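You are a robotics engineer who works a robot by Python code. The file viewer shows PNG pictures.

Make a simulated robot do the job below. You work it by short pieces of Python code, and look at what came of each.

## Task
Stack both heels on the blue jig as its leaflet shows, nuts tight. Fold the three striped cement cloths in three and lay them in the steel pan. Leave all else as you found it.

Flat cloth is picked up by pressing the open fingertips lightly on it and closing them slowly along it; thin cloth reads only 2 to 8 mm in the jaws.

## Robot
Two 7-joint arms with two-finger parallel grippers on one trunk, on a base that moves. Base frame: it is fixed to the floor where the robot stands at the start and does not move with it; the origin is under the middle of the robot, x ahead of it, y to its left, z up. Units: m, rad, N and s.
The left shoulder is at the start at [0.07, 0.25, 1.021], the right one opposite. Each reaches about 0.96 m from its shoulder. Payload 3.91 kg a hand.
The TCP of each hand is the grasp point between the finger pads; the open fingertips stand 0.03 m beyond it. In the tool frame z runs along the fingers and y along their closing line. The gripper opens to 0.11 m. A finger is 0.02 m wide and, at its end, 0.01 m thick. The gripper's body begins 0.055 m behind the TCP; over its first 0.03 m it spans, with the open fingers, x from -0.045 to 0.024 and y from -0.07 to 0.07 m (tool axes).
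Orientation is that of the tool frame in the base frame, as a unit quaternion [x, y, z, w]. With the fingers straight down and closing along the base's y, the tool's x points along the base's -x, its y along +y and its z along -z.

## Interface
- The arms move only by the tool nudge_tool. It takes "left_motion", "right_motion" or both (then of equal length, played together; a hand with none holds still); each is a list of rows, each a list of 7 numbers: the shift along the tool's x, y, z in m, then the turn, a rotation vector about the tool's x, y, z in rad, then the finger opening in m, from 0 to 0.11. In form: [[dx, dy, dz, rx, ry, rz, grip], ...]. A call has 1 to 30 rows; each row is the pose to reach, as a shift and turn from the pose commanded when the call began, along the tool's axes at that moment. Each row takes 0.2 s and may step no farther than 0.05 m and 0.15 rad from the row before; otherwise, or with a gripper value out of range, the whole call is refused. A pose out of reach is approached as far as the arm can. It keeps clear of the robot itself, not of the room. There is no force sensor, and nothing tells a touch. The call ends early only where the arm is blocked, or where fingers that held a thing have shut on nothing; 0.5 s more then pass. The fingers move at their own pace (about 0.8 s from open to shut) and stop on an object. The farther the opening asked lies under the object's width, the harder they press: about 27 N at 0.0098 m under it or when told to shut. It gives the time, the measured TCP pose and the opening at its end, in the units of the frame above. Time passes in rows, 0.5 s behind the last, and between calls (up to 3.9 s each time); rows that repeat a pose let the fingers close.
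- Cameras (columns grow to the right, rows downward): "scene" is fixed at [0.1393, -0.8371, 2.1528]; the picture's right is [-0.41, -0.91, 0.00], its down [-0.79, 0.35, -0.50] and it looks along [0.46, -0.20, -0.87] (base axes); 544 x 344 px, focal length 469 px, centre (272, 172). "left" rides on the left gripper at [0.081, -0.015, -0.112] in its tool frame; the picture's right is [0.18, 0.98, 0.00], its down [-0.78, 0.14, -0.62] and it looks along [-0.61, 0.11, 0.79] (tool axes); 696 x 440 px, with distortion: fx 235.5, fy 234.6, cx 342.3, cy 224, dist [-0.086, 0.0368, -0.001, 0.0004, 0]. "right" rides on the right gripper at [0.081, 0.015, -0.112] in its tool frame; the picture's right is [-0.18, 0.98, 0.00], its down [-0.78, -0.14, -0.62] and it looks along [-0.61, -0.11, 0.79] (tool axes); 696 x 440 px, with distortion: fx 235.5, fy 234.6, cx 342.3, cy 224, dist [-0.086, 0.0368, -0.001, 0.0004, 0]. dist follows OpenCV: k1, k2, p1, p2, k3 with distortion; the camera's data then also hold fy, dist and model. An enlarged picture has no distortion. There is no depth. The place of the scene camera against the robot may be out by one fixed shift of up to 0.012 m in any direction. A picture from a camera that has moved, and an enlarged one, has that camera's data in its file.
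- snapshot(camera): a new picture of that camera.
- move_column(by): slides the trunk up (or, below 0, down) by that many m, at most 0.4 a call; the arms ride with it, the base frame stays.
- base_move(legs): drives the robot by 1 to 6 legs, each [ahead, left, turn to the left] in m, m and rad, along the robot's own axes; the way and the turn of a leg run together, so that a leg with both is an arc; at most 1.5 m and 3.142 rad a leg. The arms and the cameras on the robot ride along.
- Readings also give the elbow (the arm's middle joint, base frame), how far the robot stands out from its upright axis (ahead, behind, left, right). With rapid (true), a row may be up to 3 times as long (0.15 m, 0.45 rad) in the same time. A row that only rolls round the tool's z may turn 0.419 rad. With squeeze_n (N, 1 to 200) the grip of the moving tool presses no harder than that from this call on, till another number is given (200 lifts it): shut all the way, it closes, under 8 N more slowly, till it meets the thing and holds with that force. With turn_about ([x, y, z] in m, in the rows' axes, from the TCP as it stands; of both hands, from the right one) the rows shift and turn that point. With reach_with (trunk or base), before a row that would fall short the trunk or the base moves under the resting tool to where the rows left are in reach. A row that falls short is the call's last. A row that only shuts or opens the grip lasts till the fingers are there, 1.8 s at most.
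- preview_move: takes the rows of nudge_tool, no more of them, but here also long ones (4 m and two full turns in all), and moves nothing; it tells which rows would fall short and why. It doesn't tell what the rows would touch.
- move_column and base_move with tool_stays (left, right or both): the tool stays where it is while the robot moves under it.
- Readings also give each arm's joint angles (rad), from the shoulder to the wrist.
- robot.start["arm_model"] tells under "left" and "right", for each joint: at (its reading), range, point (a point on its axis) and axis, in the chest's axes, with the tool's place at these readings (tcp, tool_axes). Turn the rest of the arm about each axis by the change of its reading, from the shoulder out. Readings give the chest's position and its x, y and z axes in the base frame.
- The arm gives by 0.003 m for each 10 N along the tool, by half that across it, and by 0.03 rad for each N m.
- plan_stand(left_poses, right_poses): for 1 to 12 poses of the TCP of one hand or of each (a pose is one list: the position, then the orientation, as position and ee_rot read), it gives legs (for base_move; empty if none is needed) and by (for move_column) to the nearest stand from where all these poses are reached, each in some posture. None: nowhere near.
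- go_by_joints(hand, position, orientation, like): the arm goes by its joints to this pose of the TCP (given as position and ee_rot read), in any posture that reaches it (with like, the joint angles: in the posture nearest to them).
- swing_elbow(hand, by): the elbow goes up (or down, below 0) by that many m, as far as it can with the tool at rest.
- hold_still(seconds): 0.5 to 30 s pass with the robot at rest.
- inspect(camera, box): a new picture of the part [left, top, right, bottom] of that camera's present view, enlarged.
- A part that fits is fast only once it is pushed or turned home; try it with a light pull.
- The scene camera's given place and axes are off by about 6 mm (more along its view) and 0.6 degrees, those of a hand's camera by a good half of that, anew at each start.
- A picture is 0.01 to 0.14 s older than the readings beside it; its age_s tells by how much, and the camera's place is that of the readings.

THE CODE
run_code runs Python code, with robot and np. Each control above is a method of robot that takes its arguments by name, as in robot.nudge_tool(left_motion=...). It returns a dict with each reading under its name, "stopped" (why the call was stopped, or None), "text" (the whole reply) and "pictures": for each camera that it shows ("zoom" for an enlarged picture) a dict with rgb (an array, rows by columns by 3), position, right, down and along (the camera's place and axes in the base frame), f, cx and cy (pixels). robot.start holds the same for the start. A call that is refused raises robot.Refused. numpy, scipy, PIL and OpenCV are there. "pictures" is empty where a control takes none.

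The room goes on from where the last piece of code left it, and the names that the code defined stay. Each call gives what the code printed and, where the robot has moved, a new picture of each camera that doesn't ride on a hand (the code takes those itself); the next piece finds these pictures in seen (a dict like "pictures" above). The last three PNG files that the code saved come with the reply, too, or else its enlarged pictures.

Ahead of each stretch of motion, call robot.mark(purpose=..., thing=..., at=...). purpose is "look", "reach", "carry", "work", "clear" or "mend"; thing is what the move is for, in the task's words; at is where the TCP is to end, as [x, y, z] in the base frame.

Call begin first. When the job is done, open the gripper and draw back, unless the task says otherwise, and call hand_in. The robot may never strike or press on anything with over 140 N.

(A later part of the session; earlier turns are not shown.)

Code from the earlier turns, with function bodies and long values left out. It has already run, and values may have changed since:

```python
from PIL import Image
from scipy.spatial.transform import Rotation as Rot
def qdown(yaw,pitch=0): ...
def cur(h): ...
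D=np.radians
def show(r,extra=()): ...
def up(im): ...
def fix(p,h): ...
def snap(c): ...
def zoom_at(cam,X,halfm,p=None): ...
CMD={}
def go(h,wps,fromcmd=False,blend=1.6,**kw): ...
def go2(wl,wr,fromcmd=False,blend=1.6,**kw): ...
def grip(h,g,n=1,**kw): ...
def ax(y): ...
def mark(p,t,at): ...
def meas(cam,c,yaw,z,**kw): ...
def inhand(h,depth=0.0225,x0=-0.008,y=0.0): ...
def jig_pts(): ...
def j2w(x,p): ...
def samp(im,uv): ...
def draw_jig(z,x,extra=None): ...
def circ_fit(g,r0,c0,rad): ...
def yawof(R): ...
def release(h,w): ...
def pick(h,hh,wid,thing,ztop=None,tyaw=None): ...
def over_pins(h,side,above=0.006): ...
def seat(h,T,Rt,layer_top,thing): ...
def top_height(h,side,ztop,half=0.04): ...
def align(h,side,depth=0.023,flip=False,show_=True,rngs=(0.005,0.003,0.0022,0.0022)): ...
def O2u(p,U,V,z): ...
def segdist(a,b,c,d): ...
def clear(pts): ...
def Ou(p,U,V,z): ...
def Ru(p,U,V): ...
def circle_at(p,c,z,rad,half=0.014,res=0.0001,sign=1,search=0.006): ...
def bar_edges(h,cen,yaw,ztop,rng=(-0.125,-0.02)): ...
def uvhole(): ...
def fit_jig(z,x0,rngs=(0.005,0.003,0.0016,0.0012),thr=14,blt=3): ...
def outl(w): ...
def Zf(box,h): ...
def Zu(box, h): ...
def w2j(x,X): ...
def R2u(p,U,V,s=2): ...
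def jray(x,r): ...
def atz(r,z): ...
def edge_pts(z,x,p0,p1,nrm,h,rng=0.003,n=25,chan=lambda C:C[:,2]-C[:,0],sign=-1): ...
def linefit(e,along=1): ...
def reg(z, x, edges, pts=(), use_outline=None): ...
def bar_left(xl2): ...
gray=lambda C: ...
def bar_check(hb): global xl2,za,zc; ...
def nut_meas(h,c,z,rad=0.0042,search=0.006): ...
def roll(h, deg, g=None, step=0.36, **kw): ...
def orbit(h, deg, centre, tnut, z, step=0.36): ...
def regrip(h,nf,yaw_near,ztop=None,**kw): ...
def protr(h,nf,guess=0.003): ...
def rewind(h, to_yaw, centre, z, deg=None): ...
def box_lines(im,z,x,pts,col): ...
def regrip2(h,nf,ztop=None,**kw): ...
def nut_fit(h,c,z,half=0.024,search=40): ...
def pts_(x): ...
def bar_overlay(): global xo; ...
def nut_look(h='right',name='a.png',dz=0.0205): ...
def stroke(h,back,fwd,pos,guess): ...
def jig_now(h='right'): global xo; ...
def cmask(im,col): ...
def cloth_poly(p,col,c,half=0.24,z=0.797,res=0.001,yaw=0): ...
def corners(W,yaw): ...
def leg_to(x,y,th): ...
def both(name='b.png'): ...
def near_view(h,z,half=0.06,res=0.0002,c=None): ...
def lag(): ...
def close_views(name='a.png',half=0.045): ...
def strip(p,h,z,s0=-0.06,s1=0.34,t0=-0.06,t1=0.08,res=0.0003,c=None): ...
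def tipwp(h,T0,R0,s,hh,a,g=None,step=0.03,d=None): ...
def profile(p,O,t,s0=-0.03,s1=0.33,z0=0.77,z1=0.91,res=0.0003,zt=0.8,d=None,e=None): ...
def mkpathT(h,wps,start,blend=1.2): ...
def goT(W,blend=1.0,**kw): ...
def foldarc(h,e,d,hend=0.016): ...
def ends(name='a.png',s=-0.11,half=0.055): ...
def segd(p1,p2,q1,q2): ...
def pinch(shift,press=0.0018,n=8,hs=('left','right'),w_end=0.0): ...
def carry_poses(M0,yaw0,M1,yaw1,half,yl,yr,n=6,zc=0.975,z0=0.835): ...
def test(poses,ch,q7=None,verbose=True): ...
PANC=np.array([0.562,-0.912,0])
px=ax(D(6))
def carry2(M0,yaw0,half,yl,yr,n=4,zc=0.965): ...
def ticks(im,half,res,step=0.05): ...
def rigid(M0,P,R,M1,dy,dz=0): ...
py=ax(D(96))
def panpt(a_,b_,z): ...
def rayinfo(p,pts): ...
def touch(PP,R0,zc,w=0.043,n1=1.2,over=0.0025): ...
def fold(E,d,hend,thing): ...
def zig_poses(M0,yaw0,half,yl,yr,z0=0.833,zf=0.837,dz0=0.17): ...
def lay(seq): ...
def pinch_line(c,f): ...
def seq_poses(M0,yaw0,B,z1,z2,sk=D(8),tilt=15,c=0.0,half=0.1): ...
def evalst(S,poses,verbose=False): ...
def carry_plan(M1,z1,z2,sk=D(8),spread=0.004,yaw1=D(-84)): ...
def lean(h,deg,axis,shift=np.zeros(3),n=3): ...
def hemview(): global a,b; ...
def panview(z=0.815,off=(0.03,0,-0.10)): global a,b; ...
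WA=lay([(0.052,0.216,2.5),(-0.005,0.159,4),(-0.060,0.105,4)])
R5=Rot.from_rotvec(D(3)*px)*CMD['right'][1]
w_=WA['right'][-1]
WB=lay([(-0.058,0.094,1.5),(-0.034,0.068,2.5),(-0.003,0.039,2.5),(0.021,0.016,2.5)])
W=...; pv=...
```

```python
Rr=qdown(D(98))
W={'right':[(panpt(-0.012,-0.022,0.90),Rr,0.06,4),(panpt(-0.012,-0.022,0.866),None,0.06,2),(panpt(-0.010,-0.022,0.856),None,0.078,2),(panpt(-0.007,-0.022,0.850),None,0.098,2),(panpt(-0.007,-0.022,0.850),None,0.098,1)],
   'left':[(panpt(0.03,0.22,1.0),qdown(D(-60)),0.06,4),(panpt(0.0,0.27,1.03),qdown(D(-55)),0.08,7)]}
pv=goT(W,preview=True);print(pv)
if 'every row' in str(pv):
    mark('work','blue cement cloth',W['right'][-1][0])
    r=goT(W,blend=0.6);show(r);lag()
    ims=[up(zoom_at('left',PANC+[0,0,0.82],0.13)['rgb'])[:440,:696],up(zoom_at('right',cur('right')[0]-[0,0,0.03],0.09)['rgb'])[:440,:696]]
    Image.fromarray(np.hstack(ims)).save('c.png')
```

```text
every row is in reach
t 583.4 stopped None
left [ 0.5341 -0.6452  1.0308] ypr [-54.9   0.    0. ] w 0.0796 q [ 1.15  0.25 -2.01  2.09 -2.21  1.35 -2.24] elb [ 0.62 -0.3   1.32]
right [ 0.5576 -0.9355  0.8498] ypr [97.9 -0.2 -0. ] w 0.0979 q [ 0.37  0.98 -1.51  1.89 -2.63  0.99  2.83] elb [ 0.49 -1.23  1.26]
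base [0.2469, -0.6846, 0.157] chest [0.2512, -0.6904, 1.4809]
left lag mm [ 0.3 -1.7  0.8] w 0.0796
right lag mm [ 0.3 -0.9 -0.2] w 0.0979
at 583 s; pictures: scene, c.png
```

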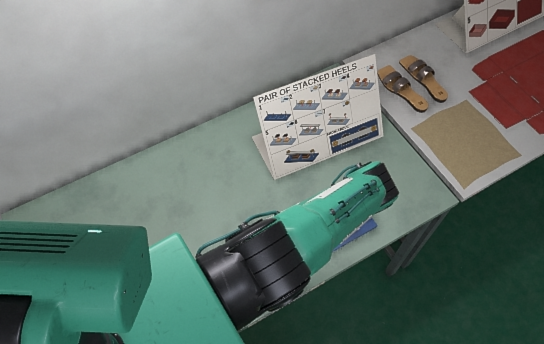

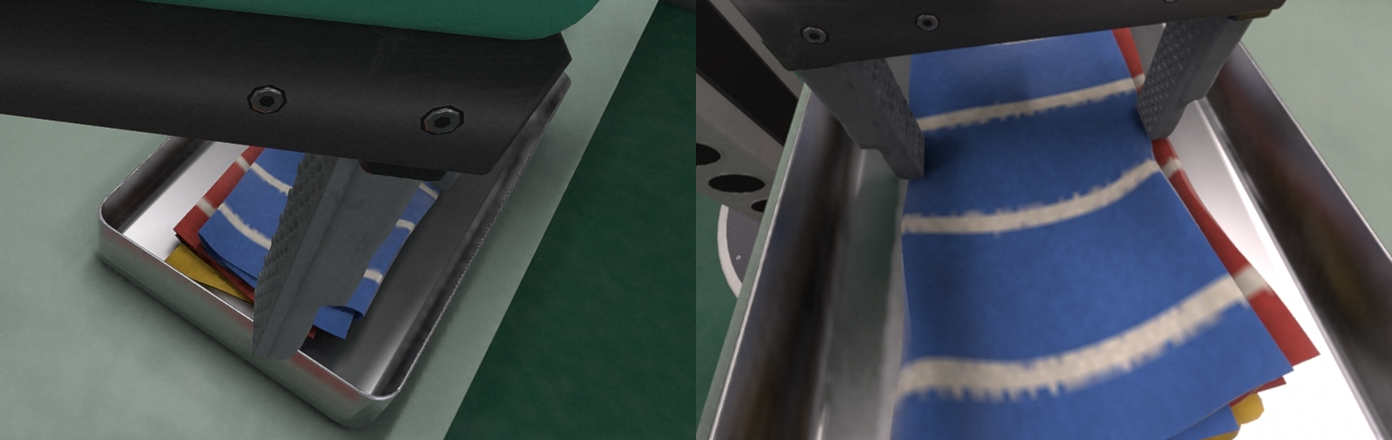

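```python
P=CMD['right'][0]
r=goT({'right':[(P-[0,0,0.0045],None,None,1.5)]});lag()
W={'right':[(P+[0,0,0.05],None,None,2),(panpt(0.04,-0.09,1.04),qdown(D(112)),0.10,5)]}
pv=goT(W,preview=True);print(pv)
if 'every row' in str(pv):
    mark('clear','blue cement cloth',W['right'][-1][0])
    r=goT(W);show(r);lag();panview(0.82,(-0.04,0.08,-0.22))
    both('b.png')
```

```text
left lag mm [ 0.1 -1.8  0.8] w 0.0796
right lag mm [-0.  -0.7  1.3] w 0.0979
every row is in reach
t 586.5 stopped None
left [ 0.534  -0.6454  1.0308] ypr [-54.9   0.    0. ] w 0.0796 q [ 1.15  0.25 -2.01  2.09 -2.21  1.35 -2.24] elb [ 0.62 -0.3   1.32]
right [ 0.6106 -0.998   1.0396] ypr [112.2  -0.1   0.1] w 0.1006 q [ 0.62  1.36 -1.41  2.27 -2.26  1.13  2.39] elb [ 0.48 -1.3   1.4 ]
base [0.2469, -0.6846, 0.157] chest [0.2511, -0.6909, 1.4812]
left lag mm [ 0.2 -1.9  0.8] w 0.0796
right lag mm [-0.6 -0.7 -0.4] w 0.1006
at 586 s; pictures: scene, c.png, a.png, b.png
```

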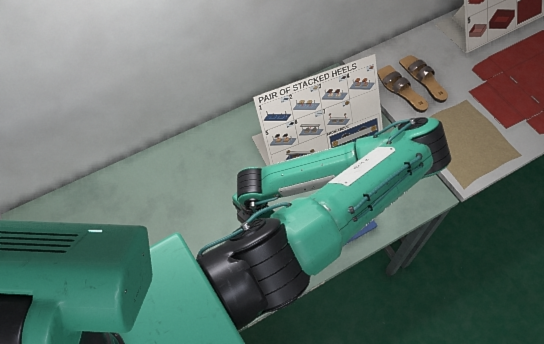

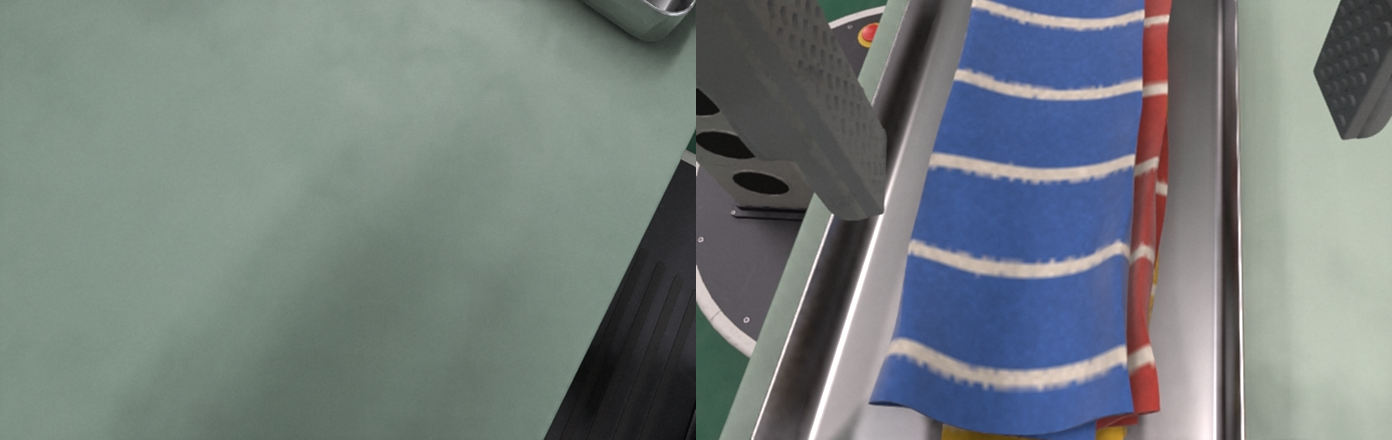

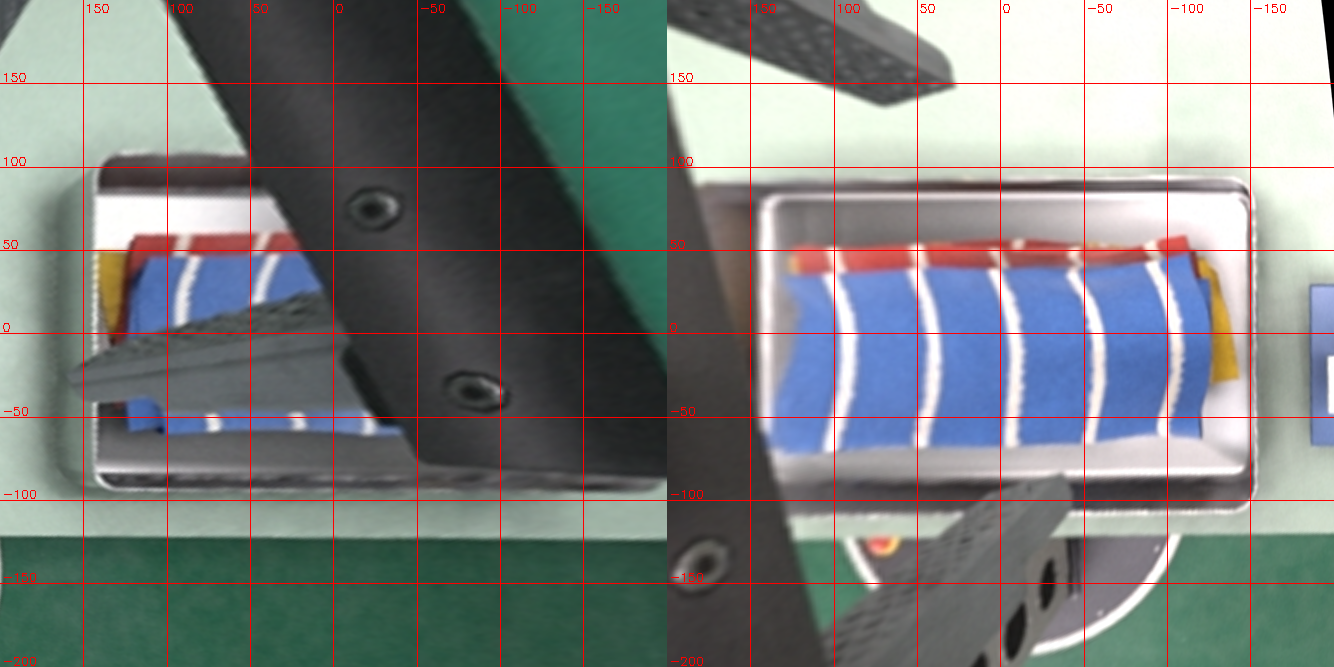

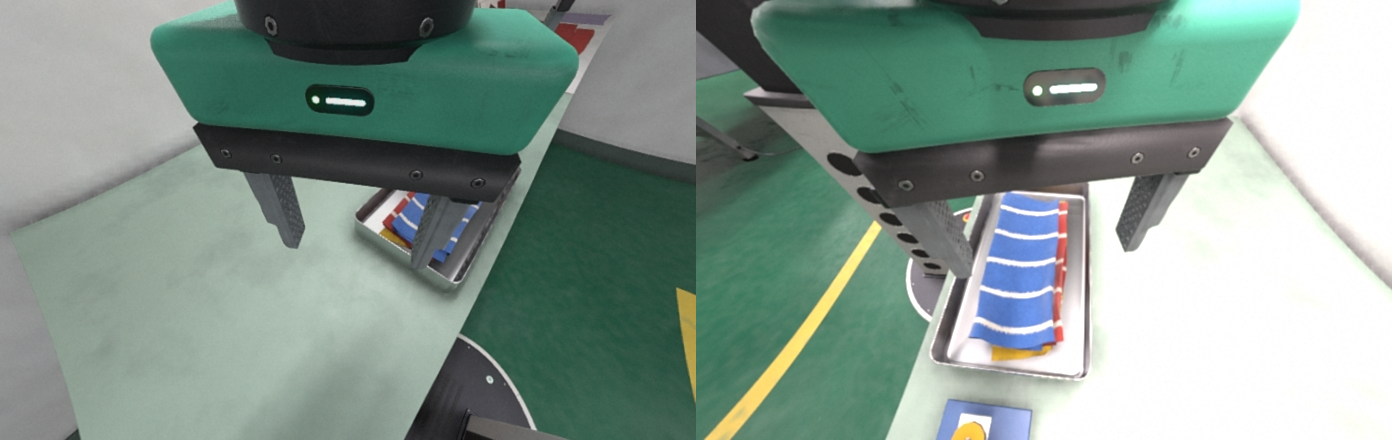

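```python
s=snap('scene')
s0=robot.start['pictures']['scene']['rgb']
Image.fromarray(np.hstack([s0,s['rgb']])).save('a.png')
zz=robot.inspect(camera='right',box=[200,150,440,440]);Image.fromarray(zz['pictures']['zoom']['rgb']).save('c.png')
```

```text
at 586 s; pictures: a.png, c.png
```

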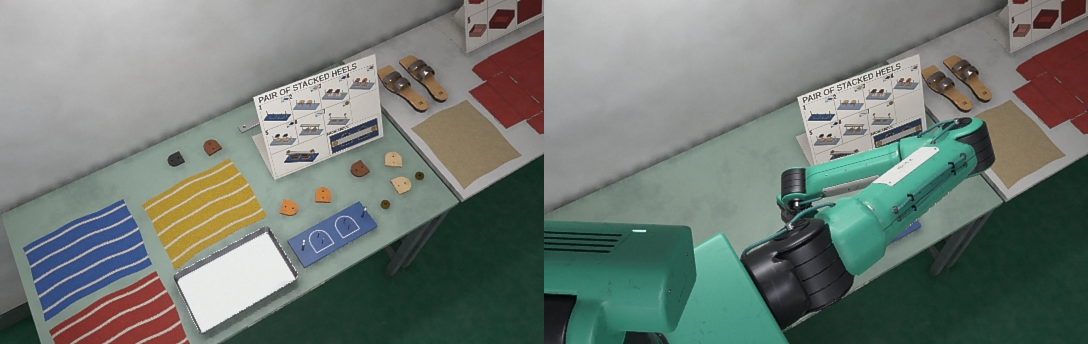

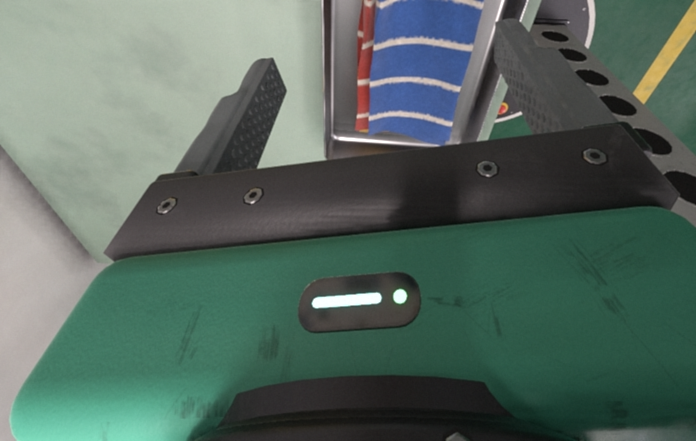

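Request:
hand_in()

```text
Handed in.
```

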